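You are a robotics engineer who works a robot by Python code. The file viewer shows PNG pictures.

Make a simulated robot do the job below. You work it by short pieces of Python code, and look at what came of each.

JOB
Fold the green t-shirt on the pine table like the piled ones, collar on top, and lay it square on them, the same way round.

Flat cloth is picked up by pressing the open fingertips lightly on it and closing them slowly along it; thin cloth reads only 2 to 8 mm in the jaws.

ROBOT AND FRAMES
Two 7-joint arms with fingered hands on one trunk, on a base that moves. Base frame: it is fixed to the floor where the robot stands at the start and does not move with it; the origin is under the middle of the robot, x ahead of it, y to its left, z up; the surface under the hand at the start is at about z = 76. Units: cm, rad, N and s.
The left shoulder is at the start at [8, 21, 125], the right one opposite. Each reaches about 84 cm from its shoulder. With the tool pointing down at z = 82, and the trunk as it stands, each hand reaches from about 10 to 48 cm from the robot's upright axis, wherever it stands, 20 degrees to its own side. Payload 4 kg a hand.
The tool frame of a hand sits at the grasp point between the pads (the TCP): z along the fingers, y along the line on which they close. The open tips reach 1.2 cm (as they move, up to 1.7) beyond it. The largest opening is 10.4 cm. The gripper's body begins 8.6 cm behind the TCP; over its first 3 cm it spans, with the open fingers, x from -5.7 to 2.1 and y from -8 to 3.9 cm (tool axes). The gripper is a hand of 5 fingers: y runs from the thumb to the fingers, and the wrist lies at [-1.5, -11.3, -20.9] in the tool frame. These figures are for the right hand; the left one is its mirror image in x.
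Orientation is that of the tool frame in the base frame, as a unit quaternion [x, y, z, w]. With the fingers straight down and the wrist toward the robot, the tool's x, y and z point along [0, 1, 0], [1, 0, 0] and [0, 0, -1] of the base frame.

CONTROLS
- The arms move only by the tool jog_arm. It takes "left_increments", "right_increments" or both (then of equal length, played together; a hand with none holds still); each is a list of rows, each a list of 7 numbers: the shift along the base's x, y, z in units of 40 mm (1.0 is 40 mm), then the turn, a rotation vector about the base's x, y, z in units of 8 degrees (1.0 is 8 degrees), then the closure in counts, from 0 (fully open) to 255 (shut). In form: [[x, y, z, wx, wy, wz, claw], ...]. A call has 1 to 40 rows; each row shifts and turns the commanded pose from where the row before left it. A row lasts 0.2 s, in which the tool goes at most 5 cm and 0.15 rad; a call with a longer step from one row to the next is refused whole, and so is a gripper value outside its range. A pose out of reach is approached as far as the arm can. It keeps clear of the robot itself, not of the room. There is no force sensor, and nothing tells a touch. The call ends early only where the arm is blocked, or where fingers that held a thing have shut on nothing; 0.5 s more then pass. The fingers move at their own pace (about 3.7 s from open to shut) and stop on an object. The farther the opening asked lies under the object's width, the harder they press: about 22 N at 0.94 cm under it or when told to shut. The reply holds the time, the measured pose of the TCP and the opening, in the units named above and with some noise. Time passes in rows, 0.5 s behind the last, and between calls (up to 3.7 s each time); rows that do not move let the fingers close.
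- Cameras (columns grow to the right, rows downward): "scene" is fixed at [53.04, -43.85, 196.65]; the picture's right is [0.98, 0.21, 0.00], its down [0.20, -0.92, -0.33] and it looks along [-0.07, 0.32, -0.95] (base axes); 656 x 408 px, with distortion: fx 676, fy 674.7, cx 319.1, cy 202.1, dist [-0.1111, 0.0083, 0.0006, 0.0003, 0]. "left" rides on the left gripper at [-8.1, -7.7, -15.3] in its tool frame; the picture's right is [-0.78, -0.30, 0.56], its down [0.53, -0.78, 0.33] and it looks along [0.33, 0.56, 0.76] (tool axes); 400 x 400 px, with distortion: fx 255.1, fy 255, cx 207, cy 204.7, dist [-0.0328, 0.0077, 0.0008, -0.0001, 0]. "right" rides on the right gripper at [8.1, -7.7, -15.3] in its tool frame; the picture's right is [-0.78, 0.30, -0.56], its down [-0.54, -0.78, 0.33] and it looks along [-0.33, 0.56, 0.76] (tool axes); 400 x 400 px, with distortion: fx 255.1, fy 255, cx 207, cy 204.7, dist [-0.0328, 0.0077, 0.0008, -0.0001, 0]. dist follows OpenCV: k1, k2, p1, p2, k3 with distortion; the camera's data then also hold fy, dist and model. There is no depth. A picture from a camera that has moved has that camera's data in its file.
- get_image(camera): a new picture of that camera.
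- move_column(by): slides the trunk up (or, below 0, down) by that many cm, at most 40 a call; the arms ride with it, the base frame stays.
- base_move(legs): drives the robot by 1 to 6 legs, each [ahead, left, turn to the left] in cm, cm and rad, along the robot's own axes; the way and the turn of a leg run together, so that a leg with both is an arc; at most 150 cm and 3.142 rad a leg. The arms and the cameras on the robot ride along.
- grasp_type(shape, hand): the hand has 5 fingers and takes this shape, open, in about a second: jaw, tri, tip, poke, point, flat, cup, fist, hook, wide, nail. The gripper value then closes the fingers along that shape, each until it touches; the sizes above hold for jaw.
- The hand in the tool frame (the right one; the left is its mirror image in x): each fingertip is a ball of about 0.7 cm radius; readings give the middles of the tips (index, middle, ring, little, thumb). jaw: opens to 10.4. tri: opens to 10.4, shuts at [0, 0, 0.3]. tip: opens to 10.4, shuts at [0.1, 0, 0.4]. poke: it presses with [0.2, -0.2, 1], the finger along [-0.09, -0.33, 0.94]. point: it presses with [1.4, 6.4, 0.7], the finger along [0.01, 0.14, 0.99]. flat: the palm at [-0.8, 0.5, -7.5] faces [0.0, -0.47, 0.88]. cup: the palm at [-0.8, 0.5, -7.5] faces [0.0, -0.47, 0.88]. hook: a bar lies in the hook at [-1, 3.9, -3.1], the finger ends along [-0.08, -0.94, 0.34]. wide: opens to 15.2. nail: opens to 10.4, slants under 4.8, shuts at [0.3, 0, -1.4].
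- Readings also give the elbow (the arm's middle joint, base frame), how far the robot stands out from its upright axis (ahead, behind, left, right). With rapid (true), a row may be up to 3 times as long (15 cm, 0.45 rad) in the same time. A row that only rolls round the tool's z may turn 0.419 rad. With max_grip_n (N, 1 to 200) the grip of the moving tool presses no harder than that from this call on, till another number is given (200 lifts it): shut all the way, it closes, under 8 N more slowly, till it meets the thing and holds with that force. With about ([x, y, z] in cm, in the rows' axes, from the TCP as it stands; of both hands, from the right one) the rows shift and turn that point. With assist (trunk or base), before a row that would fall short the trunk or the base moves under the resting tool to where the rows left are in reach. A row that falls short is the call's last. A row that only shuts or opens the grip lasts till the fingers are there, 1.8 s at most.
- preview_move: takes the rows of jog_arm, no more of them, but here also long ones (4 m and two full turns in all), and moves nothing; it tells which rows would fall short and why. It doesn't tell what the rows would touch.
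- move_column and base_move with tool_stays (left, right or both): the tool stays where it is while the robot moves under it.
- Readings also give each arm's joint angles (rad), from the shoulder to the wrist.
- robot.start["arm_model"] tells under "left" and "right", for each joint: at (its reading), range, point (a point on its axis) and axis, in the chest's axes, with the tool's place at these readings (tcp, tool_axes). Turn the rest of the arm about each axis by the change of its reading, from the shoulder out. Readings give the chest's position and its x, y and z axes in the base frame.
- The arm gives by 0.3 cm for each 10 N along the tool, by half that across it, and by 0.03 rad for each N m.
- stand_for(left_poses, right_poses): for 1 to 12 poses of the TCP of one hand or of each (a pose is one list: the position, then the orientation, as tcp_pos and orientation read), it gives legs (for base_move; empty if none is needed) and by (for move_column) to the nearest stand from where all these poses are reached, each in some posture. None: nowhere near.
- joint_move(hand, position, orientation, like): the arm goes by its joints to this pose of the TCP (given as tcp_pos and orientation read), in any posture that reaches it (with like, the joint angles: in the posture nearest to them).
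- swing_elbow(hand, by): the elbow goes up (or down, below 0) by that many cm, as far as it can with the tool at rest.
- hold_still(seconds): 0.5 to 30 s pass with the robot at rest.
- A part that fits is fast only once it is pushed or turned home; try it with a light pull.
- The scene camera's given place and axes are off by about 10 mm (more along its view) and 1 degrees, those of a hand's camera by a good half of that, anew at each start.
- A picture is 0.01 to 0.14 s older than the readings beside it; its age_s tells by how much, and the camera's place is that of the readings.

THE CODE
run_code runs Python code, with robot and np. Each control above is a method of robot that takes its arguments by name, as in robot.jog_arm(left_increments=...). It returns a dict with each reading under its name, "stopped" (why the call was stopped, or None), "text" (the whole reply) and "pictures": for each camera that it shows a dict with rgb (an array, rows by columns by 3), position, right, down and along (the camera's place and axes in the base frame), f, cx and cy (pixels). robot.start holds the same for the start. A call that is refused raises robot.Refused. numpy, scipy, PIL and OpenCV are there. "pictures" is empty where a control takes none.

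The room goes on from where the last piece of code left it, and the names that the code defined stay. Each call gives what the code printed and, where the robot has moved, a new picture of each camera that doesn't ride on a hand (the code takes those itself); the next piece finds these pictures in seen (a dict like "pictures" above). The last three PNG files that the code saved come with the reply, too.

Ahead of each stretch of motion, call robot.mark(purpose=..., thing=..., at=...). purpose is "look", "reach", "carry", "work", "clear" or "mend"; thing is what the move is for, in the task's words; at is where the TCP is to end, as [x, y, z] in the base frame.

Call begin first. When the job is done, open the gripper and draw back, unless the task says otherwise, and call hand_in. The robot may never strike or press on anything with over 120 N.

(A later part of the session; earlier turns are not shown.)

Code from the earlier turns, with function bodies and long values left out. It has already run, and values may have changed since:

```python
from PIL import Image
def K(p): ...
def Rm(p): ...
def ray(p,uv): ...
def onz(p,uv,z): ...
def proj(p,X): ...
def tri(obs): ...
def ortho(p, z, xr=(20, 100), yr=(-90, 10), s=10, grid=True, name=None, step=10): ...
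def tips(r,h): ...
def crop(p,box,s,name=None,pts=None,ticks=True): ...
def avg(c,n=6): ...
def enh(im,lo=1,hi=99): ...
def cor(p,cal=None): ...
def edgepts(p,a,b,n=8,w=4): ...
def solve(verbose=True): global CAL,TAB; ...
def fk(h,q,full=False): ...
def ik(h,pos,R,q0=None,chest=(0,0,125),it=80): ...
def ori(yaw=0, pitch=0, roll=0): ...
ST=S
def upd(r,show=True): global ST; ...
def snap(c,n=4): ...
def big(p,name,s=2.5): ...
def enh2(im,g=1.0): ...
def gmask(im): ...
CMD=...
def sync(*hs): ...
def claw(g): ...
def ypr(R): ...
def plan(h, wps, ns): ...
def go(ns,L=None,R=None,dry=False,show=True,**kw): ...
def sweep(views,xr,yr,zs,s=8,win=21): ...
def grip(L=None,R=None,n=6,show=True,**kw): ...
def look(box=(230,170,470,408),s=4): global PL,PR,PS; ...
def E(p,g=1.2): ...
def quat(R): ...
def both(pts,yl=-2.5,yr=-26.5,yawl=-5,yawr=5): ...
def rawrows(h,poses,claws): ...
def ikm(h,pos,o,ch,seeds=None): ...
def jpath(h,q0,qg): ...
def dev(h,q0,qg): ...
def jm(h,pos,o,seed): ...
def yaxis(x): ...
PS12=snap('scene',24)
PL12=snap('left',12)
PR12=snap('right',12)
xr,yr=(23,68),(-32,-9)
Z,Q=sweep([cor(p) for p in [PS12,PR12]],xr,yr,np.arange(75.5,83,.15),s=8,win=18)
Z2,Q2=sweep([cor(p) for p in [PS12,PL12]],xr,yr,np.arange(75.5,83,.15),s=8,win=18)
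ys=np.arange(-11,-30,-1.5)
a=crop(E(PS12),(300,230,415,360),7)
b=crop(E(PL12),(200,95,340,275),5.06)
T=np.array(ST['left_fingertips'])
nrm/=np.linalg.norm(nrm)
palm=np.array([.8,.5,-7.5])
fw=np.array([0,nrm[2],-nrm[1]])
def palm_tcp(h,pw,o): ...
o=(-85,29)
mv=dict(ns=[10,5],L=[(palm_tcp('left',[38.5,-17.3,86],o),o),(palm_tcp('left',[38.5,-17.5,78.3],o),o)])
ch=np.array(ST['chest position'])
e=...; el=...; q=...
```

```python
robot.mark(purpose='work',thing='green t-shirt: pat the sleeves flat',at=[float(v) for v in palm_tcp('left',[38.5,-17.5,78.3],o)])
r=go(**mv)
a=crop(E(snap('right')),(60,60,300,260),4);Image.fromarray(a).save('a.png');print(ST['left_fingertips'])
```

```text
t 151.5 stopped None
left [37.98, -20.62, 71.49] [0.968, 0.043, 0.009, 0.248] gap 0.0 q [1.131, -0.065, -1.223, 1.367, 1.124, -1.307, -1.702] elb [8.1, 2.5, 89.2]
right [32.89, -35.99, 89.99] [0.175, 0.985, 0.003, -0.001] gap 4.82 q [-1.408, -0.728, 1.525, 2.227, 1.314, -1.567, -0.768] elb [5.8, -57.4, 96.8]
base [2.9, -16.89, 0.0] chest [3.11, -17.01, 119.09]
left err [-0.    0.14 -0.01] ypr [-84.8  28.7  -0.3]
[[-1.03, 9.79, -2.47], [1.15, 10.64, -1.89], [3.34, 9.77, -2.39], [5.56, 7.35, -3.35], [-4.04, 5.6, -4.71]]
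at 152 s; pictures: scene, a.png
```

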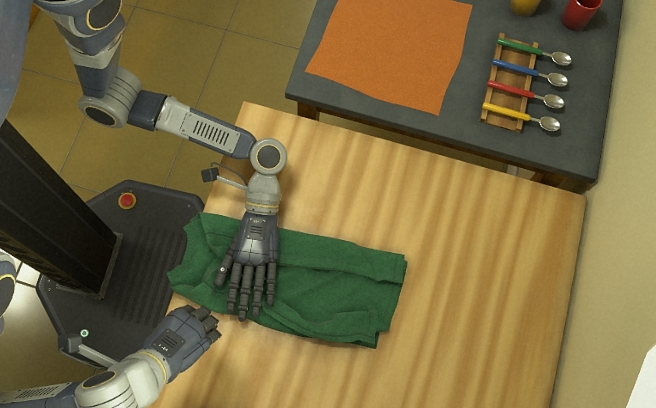

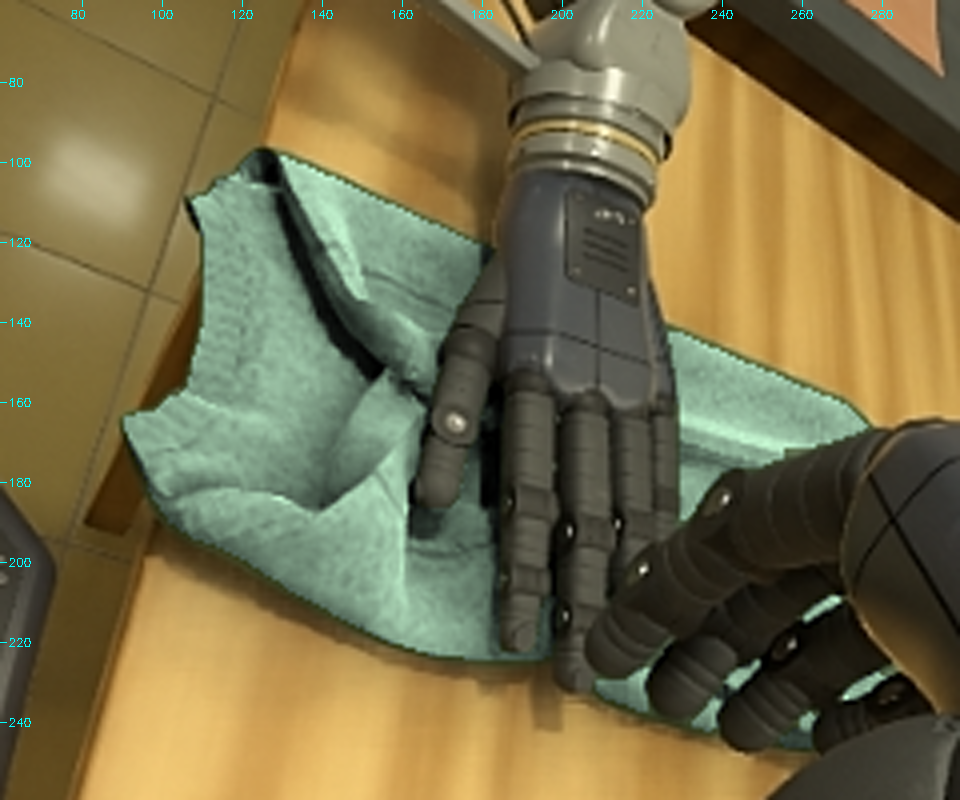

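```python
r=go(ns=[2,2],L=[(palm_tcp('left',[38.5,-17.5,77.3],o),o),(None,)])
r=go(ns=[4,6],L=[(palm_tcp('left',[39.5,-17,84],(-85,25)),(-85,25)),([53,-14,84],(-80,10))],show=False)
PS13=snap('scene',20);PR13=snap('right',12)
def hmap(views,xs,ys,thr=.25,zr=(75.5,84)):
    xr,yr=(min(xs)-2,max(xs)+2),(min(ys)-2,max(ys)+2)
    Z,Q=sweep([cor(p) for p in views],xr,yr,np.arange(*zr,.15),s=8,win=18)
    np.set_printoptions(linewidth=220,precision=1);print('y   ',np.array(ys))
    for x in xs: print(x,np.array([Z[int((xr[1]-x)*8),int((yr[1]-y)*8)] if Q[int((xr[1]-x)*8),int((yr[1]-y)*8)]>thr else np.nan for y in ys]))
    np.set_printoptions(precision=2)
hmap([PS13,PR13],np.arange(45,26,-2.),np.arange(-11,-30,-1.5))
a=crop(E(PS13),(160,200,300,330),7);b=crop(E(PR13),(85,90,240,230),6.5)
Image.fromarray(np.hstack([a,b])).save('a.png')
```

```text
t 153.1 stopped None
left [37.92, -20.66, 70.9] [0.968, 0.043, 0.006, 0.247] gap 0.0 q [1.124, -0.045, -1.239, 1.34, 1.148, -1.285, -1.707] elb [8.4, 3.1, 89.2]
right [32.87, -35.98, 89.98] [0.175, 0.985, 0.003, -0.001] gap 4.82 q [-1.408, -0.728, 1.525, 2.225, 1.314, -1.566, -0.77] elb [5.8, -57.4, 96.8]
base [2.91, -16.89, 0.0] chest [3.04, -16.99, 119.09]
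left err [-0.06  0.1   0.4 ] ypr [-84.8  28.6  -0.6]
y    [-11.  -12.5 -14.  -15.5 -17.  -18.5 -20.  -21.5 -23.  -24.5 -26.  -27.5 -29. ]
45.0 [77.2 77.3 79.3 78.2 77.6 77.8 78.2 79.1 81.2 81.4  nan 79.4 75.5]
43.0 [77.2 77.6 78.2 78.4 78.5 77.3 80.   nan 81.8 78.8 76.6 75.5 75.8]
41.0 [83.9 83.9 78.2 78.2 78.5 81.5 76.9 79.1 78.8 78.5 78.4 75.8 75.8]
39.0 [77.5 77.6  nan 78.7 78.7 79.3 79.4 79.  78.4 78.5 78.4 76.1 75.7]
37.0 [77.2 77.3 75.8 78.7 78.8 79.  79.  77.6 77.2 78.2 77.9 76.7 75.7]
35.0 [77.2 77.2 76.9 81.2 78.7 78.7 78.2 78.1 77.3 77.3 77.5 77.2 75.5]
33.0 [77.2 77.2 77.2 81.5 79.1 78.7 78.1 78.2 78.7 79.  78.4 77.2 77. ]
31.0 [77.3 77.3 78.1 81.5 77.2 77.  76.9 77.2 77.3 79.  79.  79.7 80. ]
29.0 [77.5 77.8 77.9 77.3 77.5 76.4 76.4 76.6 78.1 78.2 78.5 75.5 75.8]
27.0 [ nan  nan 77.5 77.5 82.3 76.1 76.  76.1 77.2 78.1 78.1 75.5 75.7]
at 156 s; pictures: scene, a.png
```

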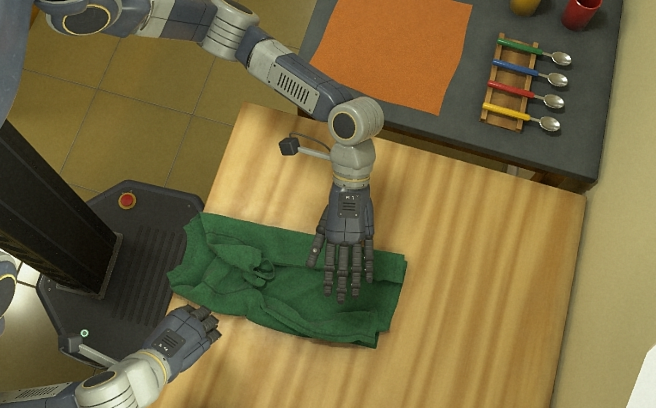

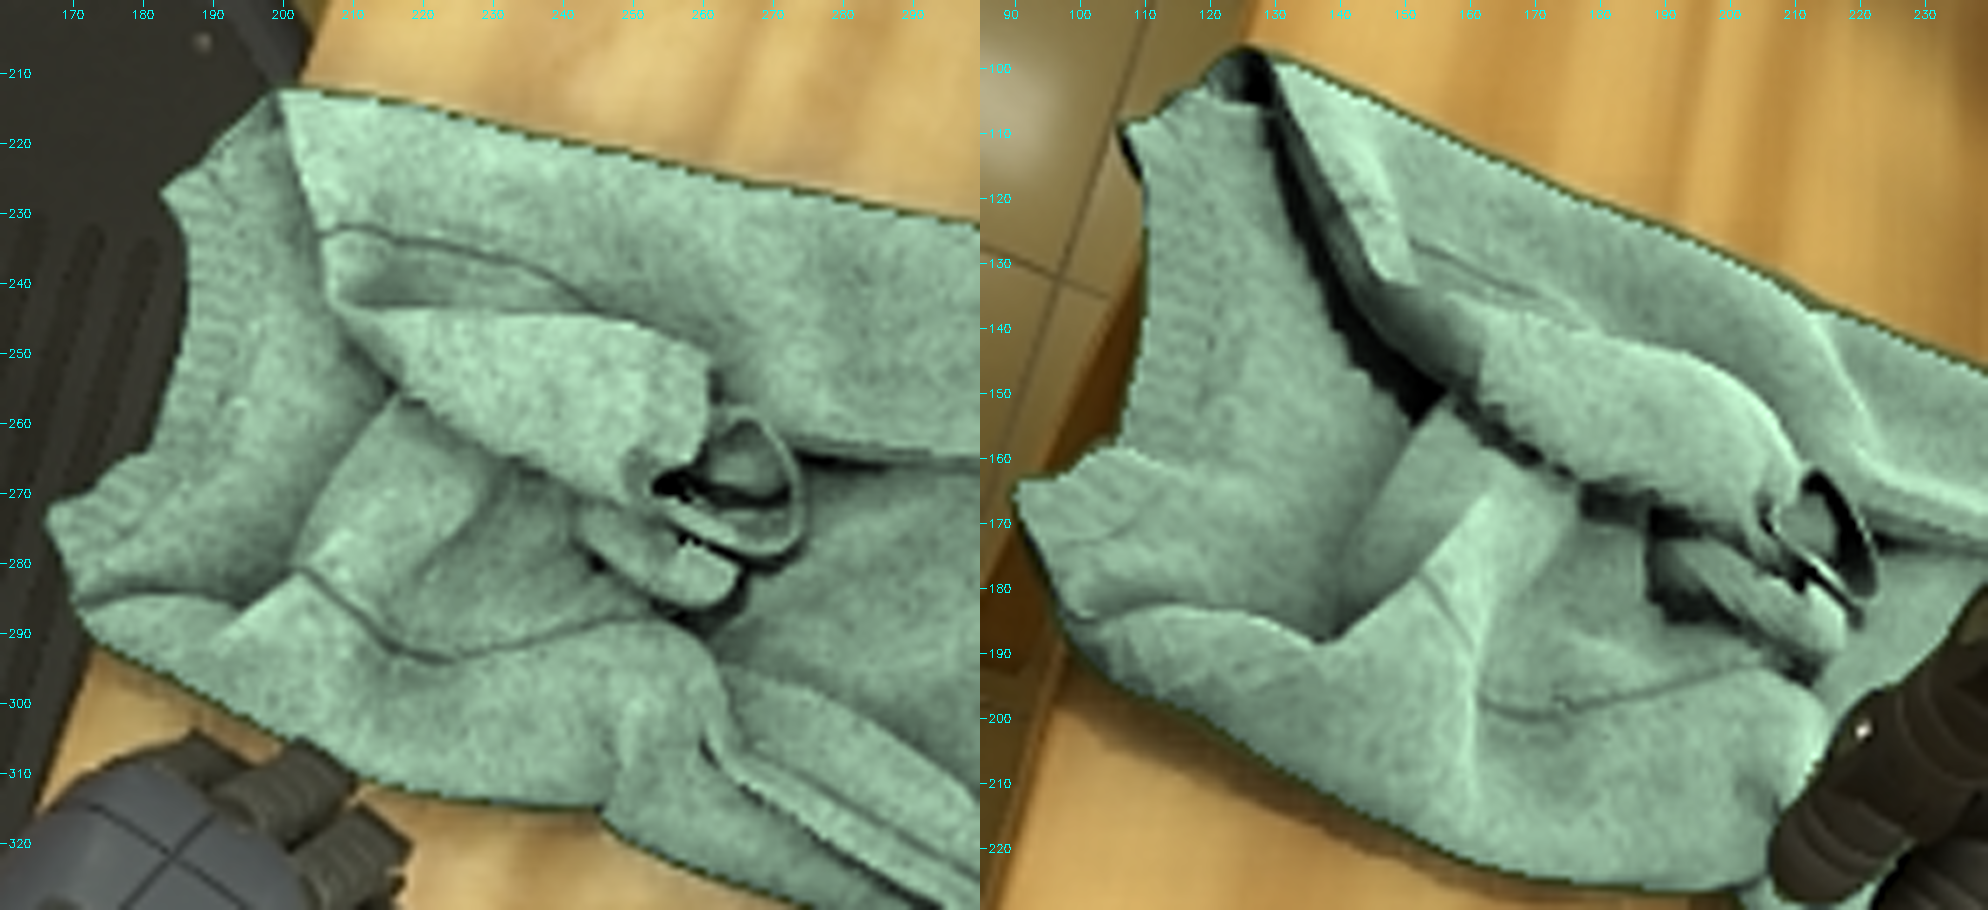

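```python
robot.mark(purpose='reach',thing='hem corners of the green t-shirt',at=[63.7,-20,77.1])
r=upd(robot.grasp_type(shape='jaw',hand='left'),False);CMD['left']['c']=0
mv=dict(ns=[15],L=[([64.5,-13.2,82.5],(-35,0),claw(3))],R=[([61.5,-27,83],(35,0),claw(3))])
r=go(**mv,dry=True)
if 'every row' in r['text']:
    r=go(**mv)
    PL,PR=snap('left',8),snap('right',8)
    a=ortho(E(cor(PL)),77,(54,70),(-32,-8),36,step=2);b=ortho(E(cor(PR)),77,(54,70),(-32,-8),36,step=2)
    Image.fromarray(np.vstack([a,b])).save('a.png')
    Image.fromarray(np.hstack([crop(E(PL),(100,100,400,400),3),crop(E(PR),(0,100,300,400),3)])).save('b.png')
```

```text
left rows 15 max step 1.05 cm 4.14 deg
right rows 15 max step 2.76 cm 3.15 deg
right hand would fall short: row 7, 8, 9, 10, 11, 12, 13, 14, 15 (row 7: joint 1 at its end (1 is at the shoulder); short by 2.7 cm and 0.052 rad; another posture of the arm reaches the last pose; with assist the robot looks for a place from which the rows are in reach)
left fingertips at the last pose, as now bent (base frame): [[69.1, -17.0, 82.3], [70.2, -15.7, 82.1], [71.4, -14.4, 82.6], [71.9, -12.8, 84.6], [59.6, -10.6, 82.3]]
right fingertips at the last pose, as now bent (base frame): [[63.7, -24.6, 82.6], [64.7, -26.0, 82.6], [65.6, -27.4, 83.0], [66.7, -28.5, 84.2], [58.7, -28.8, 82.7]]
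at 157 s; pictures: scene
```

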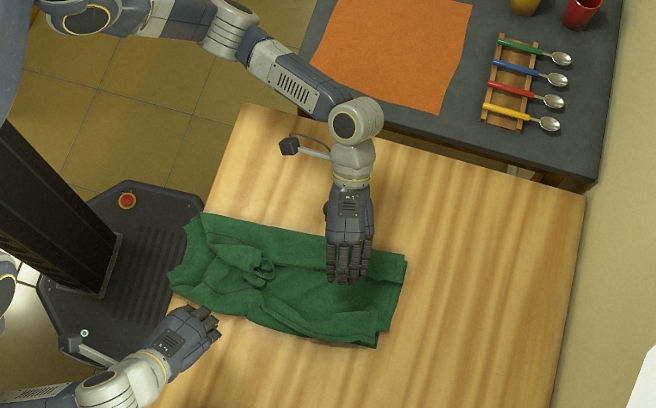

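```python
ch=np.array(ST['chest position'])
for seed in [[.5,.8,-1.0,1.2,.8,-1.1,-.2],[0,.6,0,1.2,.2,-1.3,-.3],[.2,.7,-.5,1.2,.5,-1.2,-.3]]:
    qg,e,el=ik('right',[61.5,-27.5,85],ori(35,0),seed,ch);print(qg,e,el,dev('right',np.array(ST['right_joint angles']),qg))
    jpath('right',ST['right_joint angles'],qg)
```

```text
[ 0.53  0.8  -1.01  1.36  0.76 -1.16 -0.13] 0.0053572327954544835 [ 28.11 -49.79  97.57] (np.float64(22.341109486034416), np.float64(84.25210606793598), np.float64(90.19554576102313))
[ 32.8 -35.8  90.2] [70.  0. -0.] [  5.7 -57.3  96.8] [ 30.2 -47.1 111.1]
[ 31.  -30.6  85.8] [60.  6. 16.] [  3.  -51.8  93.7] [ 30.5 -45.8 104.3]
[ 31.4 -23.7  84.2] [52. 10. 29.] [  2.9 -46.   91.3] [ 31.6 -42.   99.5]
[ 34.1 -16.8  85.1] [48. 14. 37.] [  5.4 -41.   89.8] [ 34.2 -37.1  97.7]
[ 38.5 -11.8  87.3] [46. 17. 39.] [ 10.  -37.7  89.1] [ 38.1 -32.7  98.7]
[44.  -9.4 89.3] [46. 18. 35.] [ 15.8 -37.   89.5] [ 42.4 -29.9 101.4]
[ 50.  -10.6  89.8] [45. 15. 26.] [ 21.5 -39.   91. ] [ 46.5 -29.2 104.3]
[ 56.3 -16.2  88.1] [42.  9. 14.] [ 25.9 -43.6  93.7] [ 50.2 -30.7 106.1]
[ 61.5 -27.5  85. ] [35.  0. -0.] [ 28.1 -49.8  97.6] [ 53.1 -35.2 105.9]
[-0.04  0.59 -0.04  1.36  0.34 -1.38 -0.5 ] 0.021309761659817034 [ 25.94 -37.39  93.1 ] (np.float64(14.462391337835133), np.float64(78.89021563300066), np.float64(90.19554576102313))
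[ 32.8 -35.8  90.2] [70.  0. -0.] [  5.7 -57.3  96.8] [ 30.2 -47.1 111.1]
[ 32.7 -34.1  85.7] [60.  2.  9.] [  3.7 -52.7  94.1] [ 30.9 -47.1 105.7]
[ 33.3 -31.   82.1] [53.  3. 17.] [  3.4 -47.8  91.8] [ 31.9 -45.5 101. ]
[ 35.1 -27.1  79.8] [48.  4. 22.] [  4.6 -43.2  90.2] [ 33.7 -42.7  97.8]
[ 38.4 -23.4  78.9] [45.  4. 25.] [  7.4 -39.2  89.3] [ 36.6 -39.4  96.4]
[ 43.1 -20.8  79.2] [43.  4. 23.] [ 11.4 -36.4  89.1] [ 40.4 -36.6  96.9]
[ 48.9 -20.3  80.5] [41.  4. 19.] [ 16.2 -35.   89.7] [ 44.8 -34.8  99. ]
[ 55.2 -22.4  82.4] [39.  3. 11.] [ 21.2 -35.4  91. ] [ 49.1 -34.3 102.2]
[ 61.5 -27.5  85. ] [35.  0. -0.] [ 25.9 -37.4  93.1] [ 53.  -35.2 105.9]
[ 0.26  0.64 -0.5   1.36  0.52 -1.3  -0.34] 0.0022736092756560585 [ 26.58 -43.01  94.01] (np.float64(17.21107548253697), np.float64(81.20769852728861), np.float64(90.19554576102313))
[ 32.8 -35.8  90.2] [70.  0. -0.] [  5.7 -57.3  96.8] [ 30.2 -47.1 111.1]
[ 31.8 -32.8  85.6] [60.  3. 12.] [  3.2 -52.4  94. ] [ 30.7 -46.6 105. ]
[ 32.  -28.1  82.5] [53.  6. 22.] [  2.8 -47.2  91.8] [ 31.5 -44.2 100.1]
[ 34.1 -22.8  81.3] [48.  7. 29.] [  4.4 -42.4  90.2] [ 33.6 -40.5  97.3]
[ 37.9 -18.4  81.5] [45.  9. 31.] [  7.8 -38.7  89.3] [ 36.9 -36.7  96.7]
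[ 43.1 -15.9  82.5] [44.  9. 29.] [ 12.5 -36.7  89.1] [ 41.1 -33.9  98.1]
[ 49.2 -16.1  83.7] [43.  8. 23.] [ 17.7 -36.8  89.9] [ 45.5 -32.5 100.6]
[ 55.6 -19.8  84.5] [40.  5. 13.] [ 22.7 -39.   91.5] [ 49.6 -32.9 103.5]
[ 61.5 -27.5  85. ] [35.  0. -0.] [ 26.6 -43.   94. ] [ 53.1 -35.2 105.9]
at 157 s; pictures: none, as the robot has not moved
```

```python
for via,ns in [(([35,-29,86],(30,0)),[7,10]),(([38,-24,87],(35,0)),[7,9]),(([36,-30,88],(20,10)),[8,10]),(([40,-28,85],(35,15)),[7,9])]:
    rows,_=plan('right',[via,([61.5,-27,83],(35,0),claw(3))],ns)
    print(via,robot.preview_move(right_increments=rows)['text'].split('\n')[0][:200])
```

```text
([35, -29, 86], (30, 0)) every row is in reach
([38, -24, 87], (35, 0)) every row is in reach
([36, -30, 88], (20, 10)) every row is in reach
([40, -28, 85], (35, 15)) every row is in reach
at 157 s; pictures: scene
```

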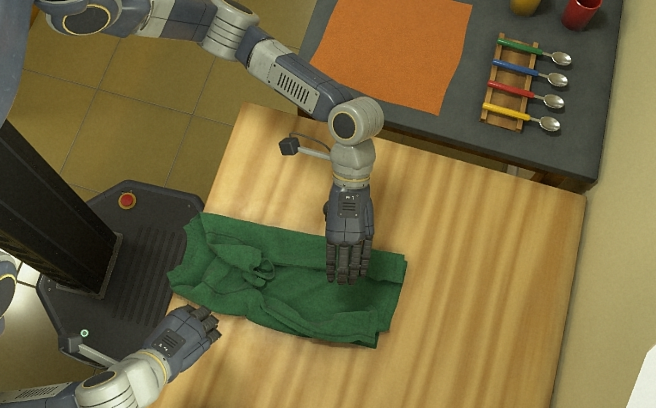

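```python
mv=dict(ns=[7,10],L=[([60,-12.5,84],(-55,3),claw(3)),([64.5,-13.2,82.5],(-35,0))],R=[([38,-26.5,86],(35,5),claw(3)),([61.5,-27,83],(35,0))])
r=go(**mv,dry=True)
if 'every row' in r['text']:
    r=go(**mv)
    PL,PR=snap('left',8),snap('right',8)
    a=ortho(E(cor(PL)),77,(54,70),(-32,-8),36,step=2);b=ortho(E(cor(PR)),77,(54,70),(-32,-8),36,step=2)
    Image.fromarray(np.vstack([a,b])).save('a.png')
    Image.fromarray(np.hstack([crop(E(PL),(100,100,400,400),3),crop(E(PR),(0,100,300,400),3)])).save('b.png')
```

```text
left rows 17 max step 1.28 cm 4.56 deg
right rows 17 max step 3.13 cm 7.09 deg
every row is in reach
left fingertips at the last pose, as now bent (base frame): [[69.1, -17.0, 82.3], [70.2, -15.7, 82.1], [71.4, -14.4, 82.6], [71.9, -12.8, 84.6], [59.6, -10.6, 82.2]]
right fingertips at the last pose, as now bent (base frame): [[63.7, -24.6, 82.6], [64.7, -26.0, 82.6], [65.7, -27.4, 83.0], [66.7, -28.5, 84.2], [58.7, -28.8, 82.7]]
t 161.6 stopped None
left [64.52, -12.98, 82.49] [0.887, 0.462, -0.001, 0.0] gap 2.97 q [0.307, 0.887, -1.038, 1.14, 0.745, -1.016, -0.016] elb [32.0, 12.6, 99.3]
right [61.43, -26.91, 83.01] [0.463, 0.886, 0.002, -0.001] gap 2.99 q [-0.648, 0.737, 0.956, 1.346, -0.086, -1.377, -0.908] elb [25.4, -25.0, 96.1]
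base [2.9, -16.89, 0.0] chest [3.32, -16.88, 119.07]
left err [ 0.02  0.22 -0.01] ypr [-35.   -0.1  -0.1]
right err [-0.07  0.09  0.01] ypr [34.8  0.2  0.2]
at 162 s; pictures: scene, a.png, b.png
```

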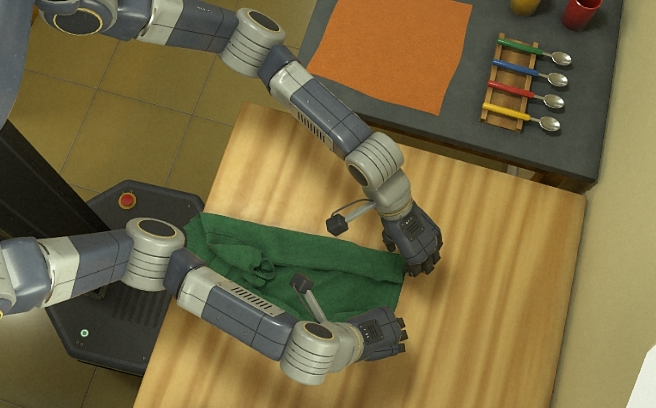

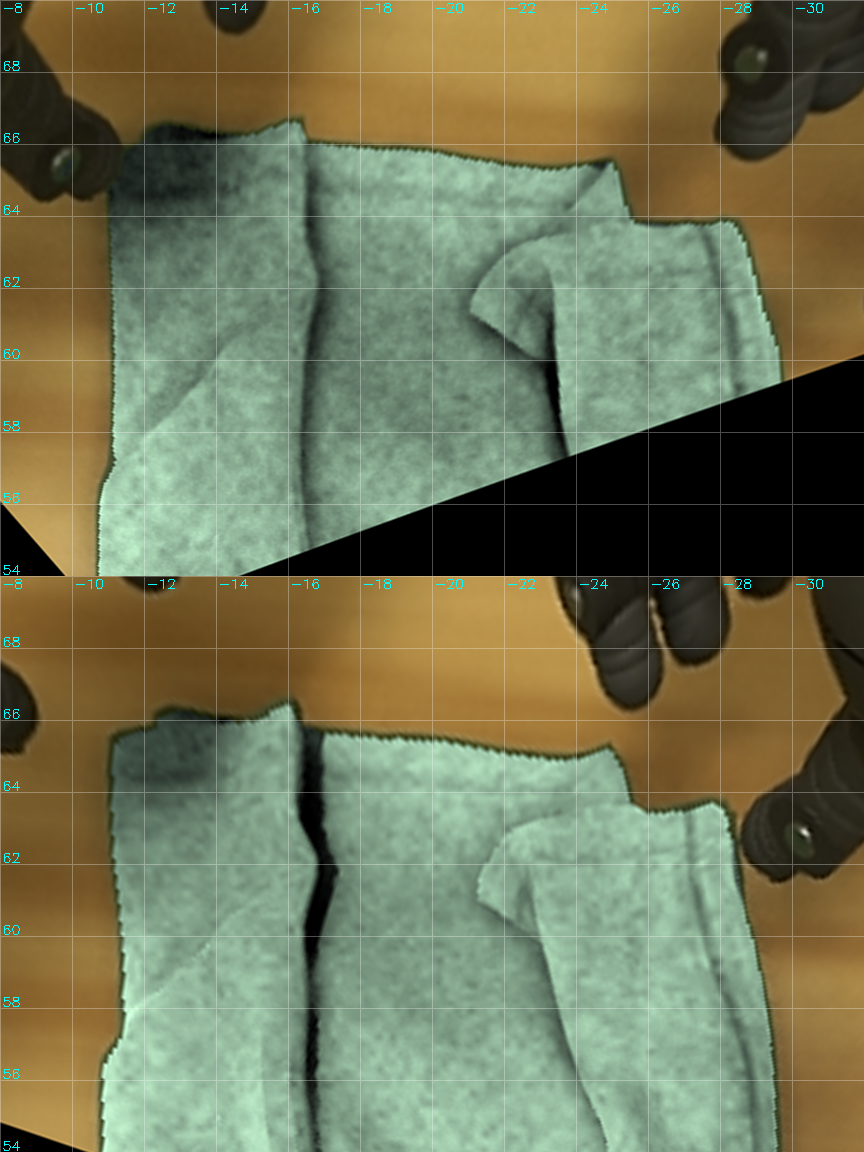

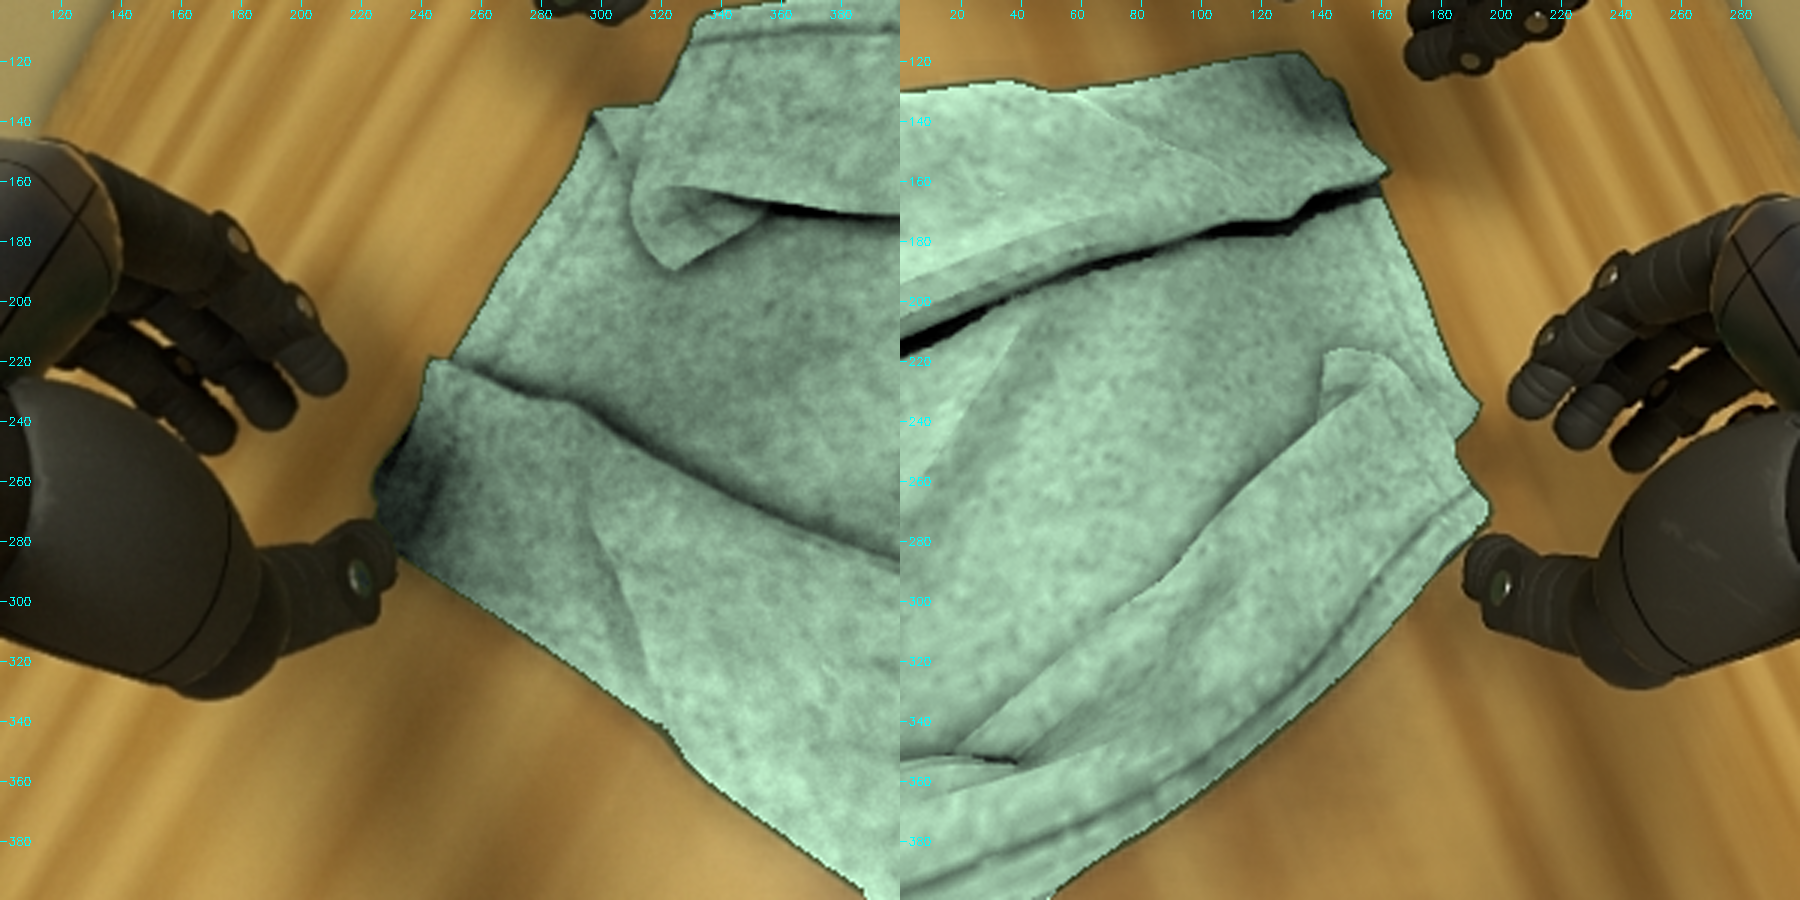

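```python
gl=np.array([64.6,-13.9,77.2]);gr=np.array([62.3,-25.8,77.2])
def foldpath(x0l,x0r):
    pts=[(.09,83.5,4),(.29,89.5,10),(.52,91,17),(.78,87.5,24),(1,80.5,30)]
    L=[([x0l+(30.0-x0l)*s,-13.5+.3*s,z],(-35+3*s,p)) for s,z,p in pts]
    R=[([x0r+(28.8-x0r)*s,-26.2+.9*s,z+.5*s],(35-3*s,p)) for s,z,p in pts]
    return L,R
L,R=foldpath(63.4,61.1)
r=go(ns=[4,3,3,3,3,4],L=[(gl,)]+L,R=[(gr,)]+R,dry=True)
for h,w in [('left',[(gl,)]+L),('right',[(gr,)]+R)]:
    q=np.array(ST[h+'_joint angles'])
    for i,(p_,R__,_) in enumerate(plan(h,w,[4,3,3,3,3,4])[1]):
        q,e,el=ik(h,p_,R__,q,ch)
        if i%4==3: print(h,q,round(e,2),el.round())
```

```text
left rows 20 max step 3.37 cm 2.46 deg
right rows 20 max step 3.25 cm 2.46 deg
every row is in reach
left fingertips at the last pose, as now bent (base frame): [[31.5, -14.7, 81.3], [32.4, -13.2, 81.3], [33.1, -11.8, 81.7], [33.6, -10.2, 82.8], [28.4, -12.1, 79.1]]
right fingertips at the last pose, as now bent (base frame): [[30.2, -23.6, 81.8], [31.1, -25.0, 81.8], [31.9, -26.5, 82.2], [32.3, -28.0, 83.3], [27.1, -26.2, 79.6]]
left [ 0.25  0.84 -1.05  0.99  0.74 -0.87 -0.06] 0.02 [32. 11. 98.]
left [ 0.48  0.72 -1.1   1.52  0.59 -1.1   0.1 ] 0.0 [27. 15. 96.]
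left [ 0.79  0.4  -1.27  2.03  0.36 -1.21  0.1 ] 0.03 [17. 13. 91.]
left [ 0.63 -0.74 -0.63  2.28  0.42 -0.91 -1.  ] 0.01 [-7. -7. 98.]
left [ 0.06 -0.94 -0.24  2.08  1.29 -0.36 -1.66] 0.01 [-14.   3. 103.]
right [-0.63  0.7   0.97  1.16 -0.06 -1.19 -0.94] 0.02 [ 25. -26.  96.]
right [-0.83  0.58  1.03  1.65  0.05 -1.44 -0.86] 0.0 [ 20. -25.  94.]
right [-1.23  0.21  1.25  2.13  0.32 -1.45 -0.59] 0.01 [ 11. -32.  90.]
right [-0.96 -0.77  0.43  2.35  0.17 -0.56  0.15] 0.01 [ -3. -56.  99.]
right [-0.57 -1.01  0.01  2.12 -0.12  0.05  0.13] 0.0 [-11. -52. 105.]
at 162 s; pictures: scene
```

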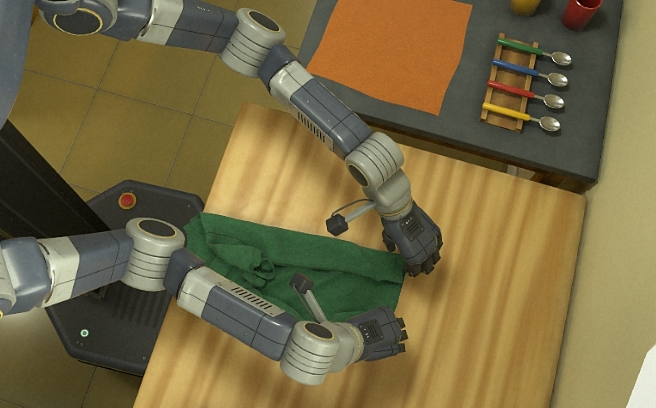

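```python
r=go(ns=[4],L=[(gl,)],R=[(gr,)])
if not r['stopped']:
    a=crop(E(snap('left')),(100,140,400,400),2.5);c_=crop(E(snap('right')),(30,140,330,400),2.5)
    gs=[2.45,1.9,1.35,0,0,0,0,0,0];sh=[.27,.55,.82,1.1,1.3,1.3,1.3,1.3,1.3]
    A={};C={}
    for h,g0,yw in [('left',gl,-35),('right',gr,35)]:
        d=np.array([np.cos(np.radians(yw)),np.sin(np.radians(yw)),0])
        A[h+'_increments'],C[h]=rawrows(h,[(g0-d*s,ori(yw,0)) for s in sh],[claw(g) for g in gs])
    r=upd(robot.jog_arm(**A));CMD.update(C)
    if r['stopped']: print(r['text']);sync()
    b=crop(E(snap('left')),(100,140,400,400),2.5);d_=crop(E(snap('right')),(30,140,330,400),2.5)
    Image.fromarray(np.vstack([np.hstack([a,b]),np.hstack([c_,d_])])).save('a.png');print(ST['left_fingertips'],ST['right_fingertips'])
```

```text
t 162.9 stopped None
left [64.62, -13.72, 77.49] [0.887, 0.462, 0.0, 0.002] gap 2.95 q [0.264, 0.843, -1.068, 1.011, 0.744, -0.874, -0.047] elb [31.5, 11.5, 98.4]
right [62.22, -25.7, 77.6] [0.464, 0.886, 0.001, 0.0] gap 3.06 q [-0.646, 0.703, 0.983, 1.187, -0.065, -1.199, -0.929] elb [24.8, -25.39, 95.5]
base [2.9, -16.89, 0.0] chest [3.12, -16.87, 119.05]
left err [0.02 0.18 0.29] ypr [-35.    0.2  -0.1]
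right err [-0.08  0.1   0.4 ] ypr [34.7  0.1  0.1]
t 165.2 stopped None
left [63.59, -13.07, 77.43] [0.887, 0.462, -0.001, 0.002] gap 0.51 q [0.311, 0.808, -1.079, 1.079, 0.719, -0.895, -0.044] elb [30.5, 12.2, 97.6]
right [61.24, -26.42, 77.42] [0.464, 0.886, 0.004, 0.0] gap 0.64 q [-0.663, 0.667, 0.997, 1.241, -0.03, -1.218, -0.939] elb [23.9, -25.7, 94.8]
base [2.9, -16.89, 0.0] chest [3.22, -16.89, 119.03]
[[-0.64, 1.09, 0.4], [1.25, 0.88, 0.26], [2.69, 0.46, 0.05], [4.33, 0.66, -1.17], [-0.26, -0.16, -0.02]] [[0.64, 1.09, 0.38], [-1.16, 0.71, 0.31], [-2.78, 0.61, -0.06], [-4.3, 0.81, -1.19], [0.19, -0.14, 0.0]]
at 165 s; pictures: scene, a.png
```

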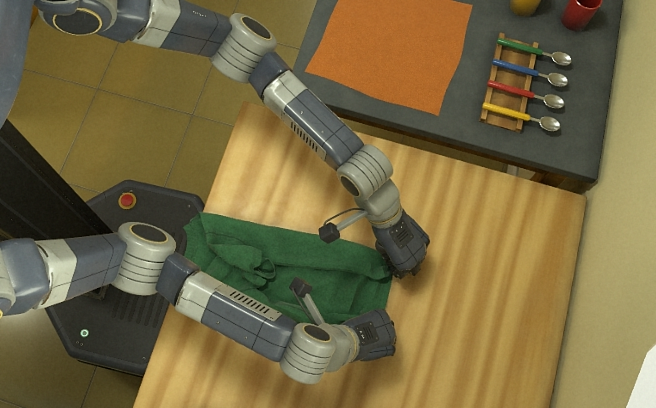

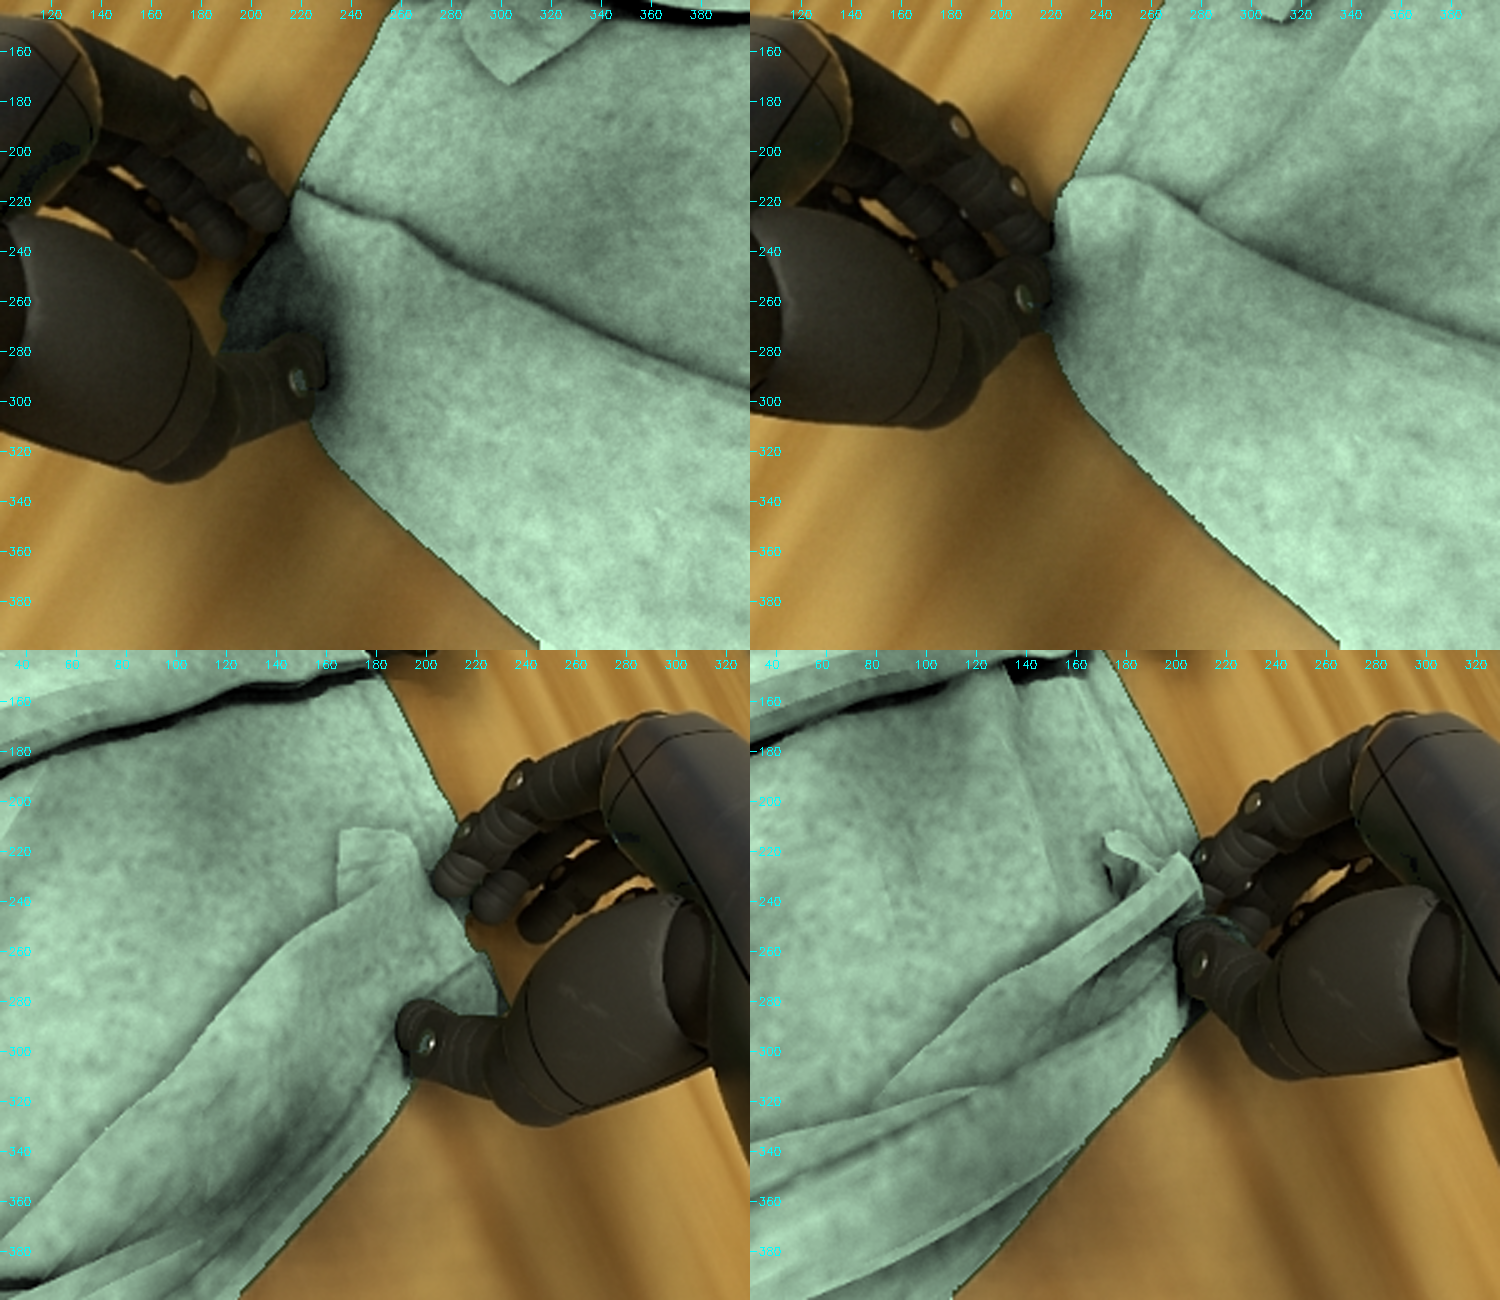

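```python
robot.mark(purpose='work',thing='green t-shirt: fold in half, hem to shoulders',at=[29.5,-19.3,80.5])
r=go(ns=[4,4],L=[([61,-13.2,83.3],(-35,4)),([54.5,-13.1,89.3],(-34,10))],R=[([58.8,-26.4,83.5],(35,4)),([52.8,-26.2,89.3],(34,10))])
print(ST['left_fingertips'],ST['right_fingertips'])
look((130,150,430,390),3.5)
```

```text
t 167.3 stopped None
left [54.56, -12.97, 89.33] [0.88, 0.467, 0.04, 0.077] gap 0.22 q [0.606, 0.628, -1.136, 1.78, 0.518, -1.18, 0.133] elb [23.8, 15.2, 94.3]
right [52.7, -26.08, 89.33] [0.467, 0.88, 0.076, 0.042] gap 0.09 q [-0.958, 0.501, 1.112, 1.883, 0.126, -1.515, -0.805] elb [17.3, -25.7, 92.4]
base [2.9, -16.89, 0.0] chest [3.24, -16.87, 119.08]
left err [0.06 0.13 0.03] ypr [-34.1  10.   -0.1]
right err [-0.1   0.12  0.03] ypr [34.1 10.  -0.2]
[[-0.36, 1.08, 0.51], [1.09, 0.68, 0.32], [2.74, 0.35, 0.17], [4.24, 0.53, -1.23], [-0.12, -0.04, 0.01]] [[0.24, 1.1, 0.46], [-1.06, 0.54, 0.3], [-2.77, 0.2, 0.0], [-4.31, 0.43, -1.2], [-0.09, -0.08, 0.04]]
at 168 s; pictures: scene, a.png, b.png, c.png
```

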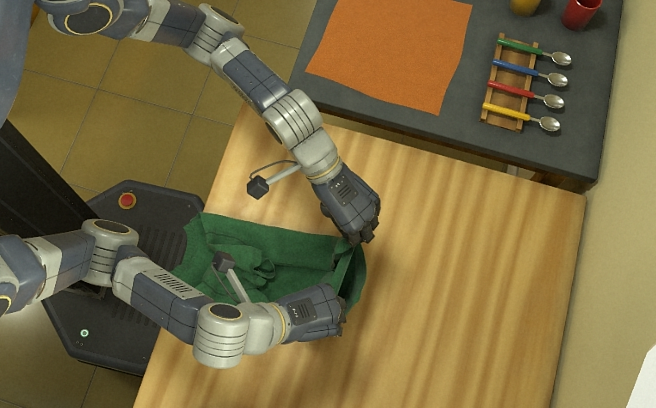

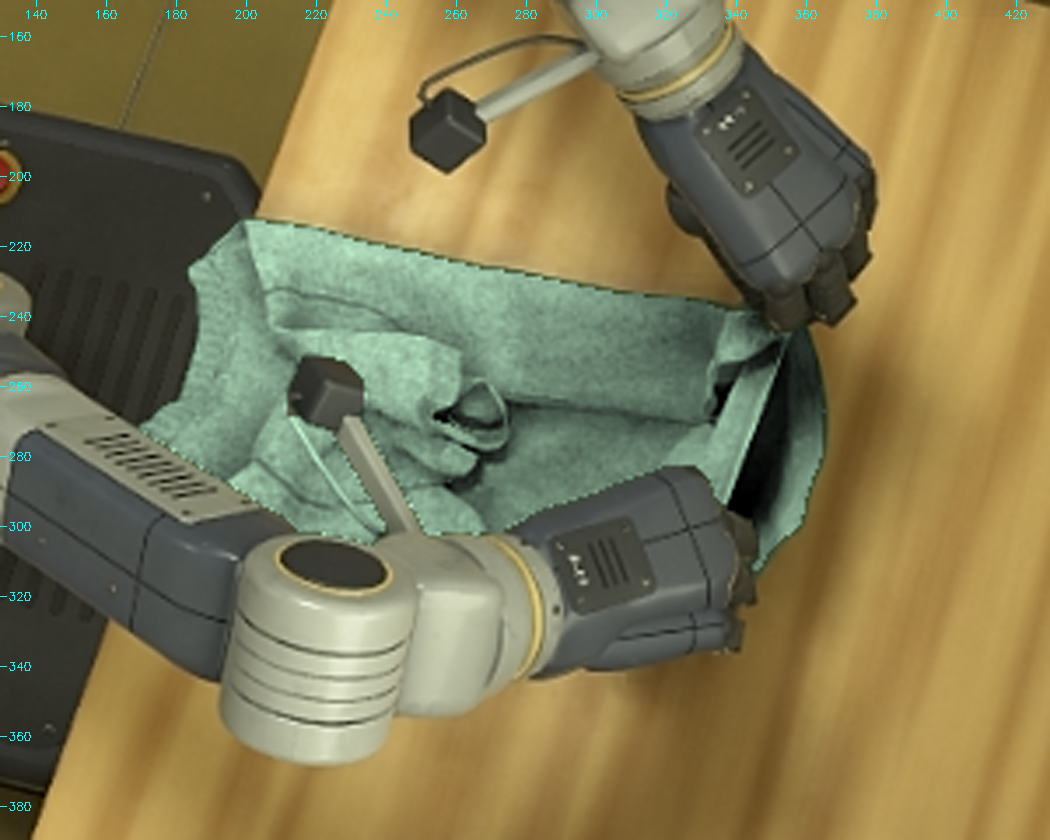

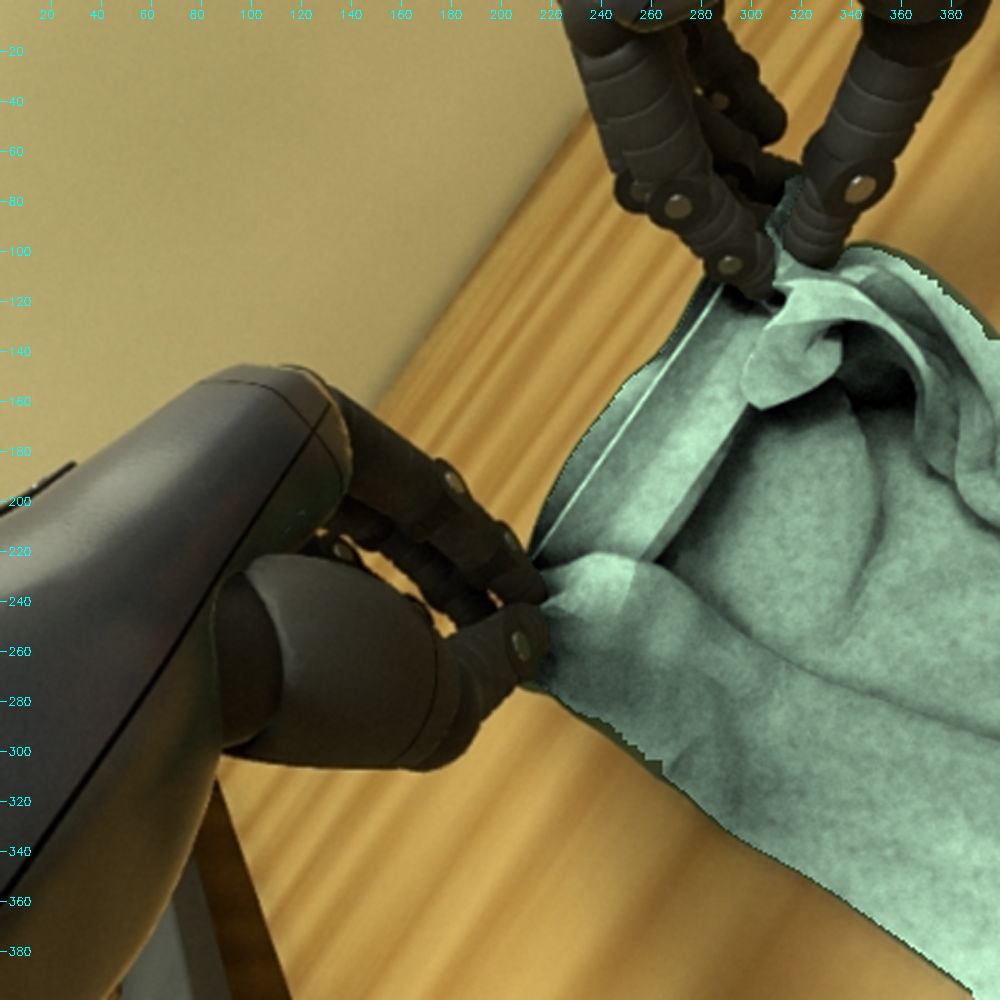

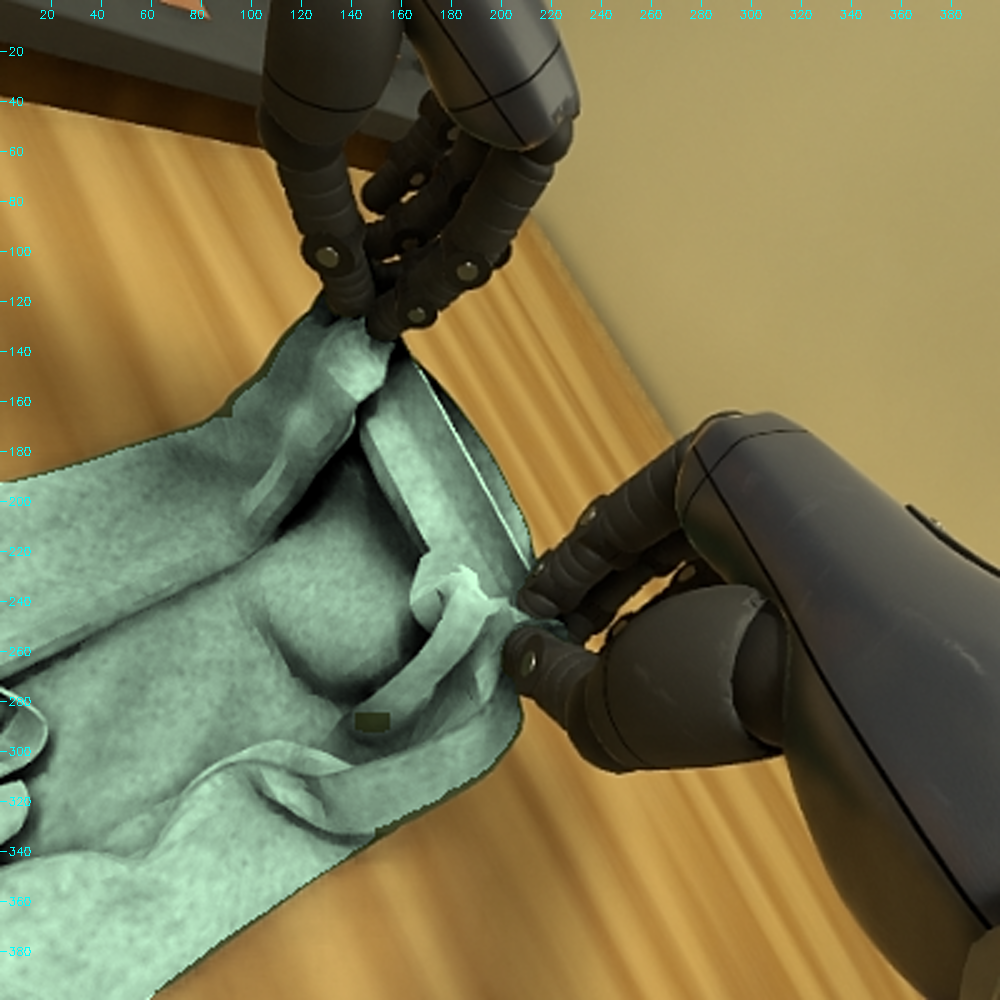

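```python
r=upd(robot.base_move(legs=[[-15,0,0]]));sync()
print(r['stopped'],ST['left_fingertips'],ST['right_fingertips'])
if not r['stopped']:
    mv=dict(ns=[3,4],L=[([34.3,-13.1,86],(-33,20)),([30.3,-13.1,81],(-32,28))],R=[([33,-25.9,86.3],(33,20)),([29.3,-25.7,81.5],(32,28))])
    r=go(**mv,dry=True)
    if 'every row' in r['text']: go(**mv)
look((100,150,400,390),3.5)
```

```text
t 169.6 stopped None
left [39.66, -13.07, 89.33] [0.881, 0.465, 0.038, 0.076] gap 0.22 q [0.606, 0.628, -1.134, 1.778, 0.52, -1.182, 0.133] elb [9.1, 15.2, 94.3]
right [37.79, -26.19, 89.31] [0.468, 0.88, 0.075, 0.042] gap 0.07 q [-0.956, 0.503, 1.11, 1.881, 0.126, -1.517, -0.806] elb [2.4, -25.71, 92.4]
base [-12.01, -17.2, 0.002] chest [-11.68, -16.84, 119.08]
None [[-0.36, 1.08, 0.51], [1.13, 0.79, 0.26], [2.74, 0.35, 0.17], [4.24, 0.53, -1.23], [-0.12, -0.04, 0.01]] [[0.25, 1.12, 0.5], [-1.06, 0.54, 0.3], [-2.77, 0.2, 0.0], [-4.31, 0.43, -1.2], [-0.12, -0.05, 0.0]]
left rows 7 max step 2.49 cm 4.14 deg
right rows 7 max step 2.23 cm 4.07 deg
every row is in reach
left fingertips at the last pose, as now bent (base frame): [[31.1, -14.1, 81.1], [31.6, -12.6, 81.1], [32.0, -11.0, 81.1], [32.4, -9.5, 82.3], [30.2, -13.2, 81.0]]
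right fingertips at the last pose, as now bent (base frame): [[30.2, -24.9, 81.6], [30.4, -26.3, 81.5], [30.9, -28.0, 81.6], [31.4, -29.5, 82.8], [29.2, -25.9, 81.5]]
t 172.1 stopped None
left [30.23, -13.24, 80.97] [0.85, 0.47, 0.117, 0.209] gap 0.22 q [0.62, -0.422, -0.625, 1.918, 0.63, -0.721, -1.011] elb [-15.8, -2.9, 92.4]
right [29.21, -25.79, 81.48] [0.471, 0.849, 0.213, 0.115] gap 0.07 q [-1.108, -0.559, 0.656, 1.97, 0.457, -0.382, -0.138] elb [-12.8, -52.8, 94.5]
base [-12.01, -17.2, 0.002] chest [-11.83, -16.98, 119.07]
left err [-0.07 -0.14 -0.03] ypr [-32.2  27.7   0.2]
right err [-0.09 -0.09 -0.02] ypr [31.9 28.   0.3]
at 172 s; pictures: scene, a.png, b.png, c.png
```

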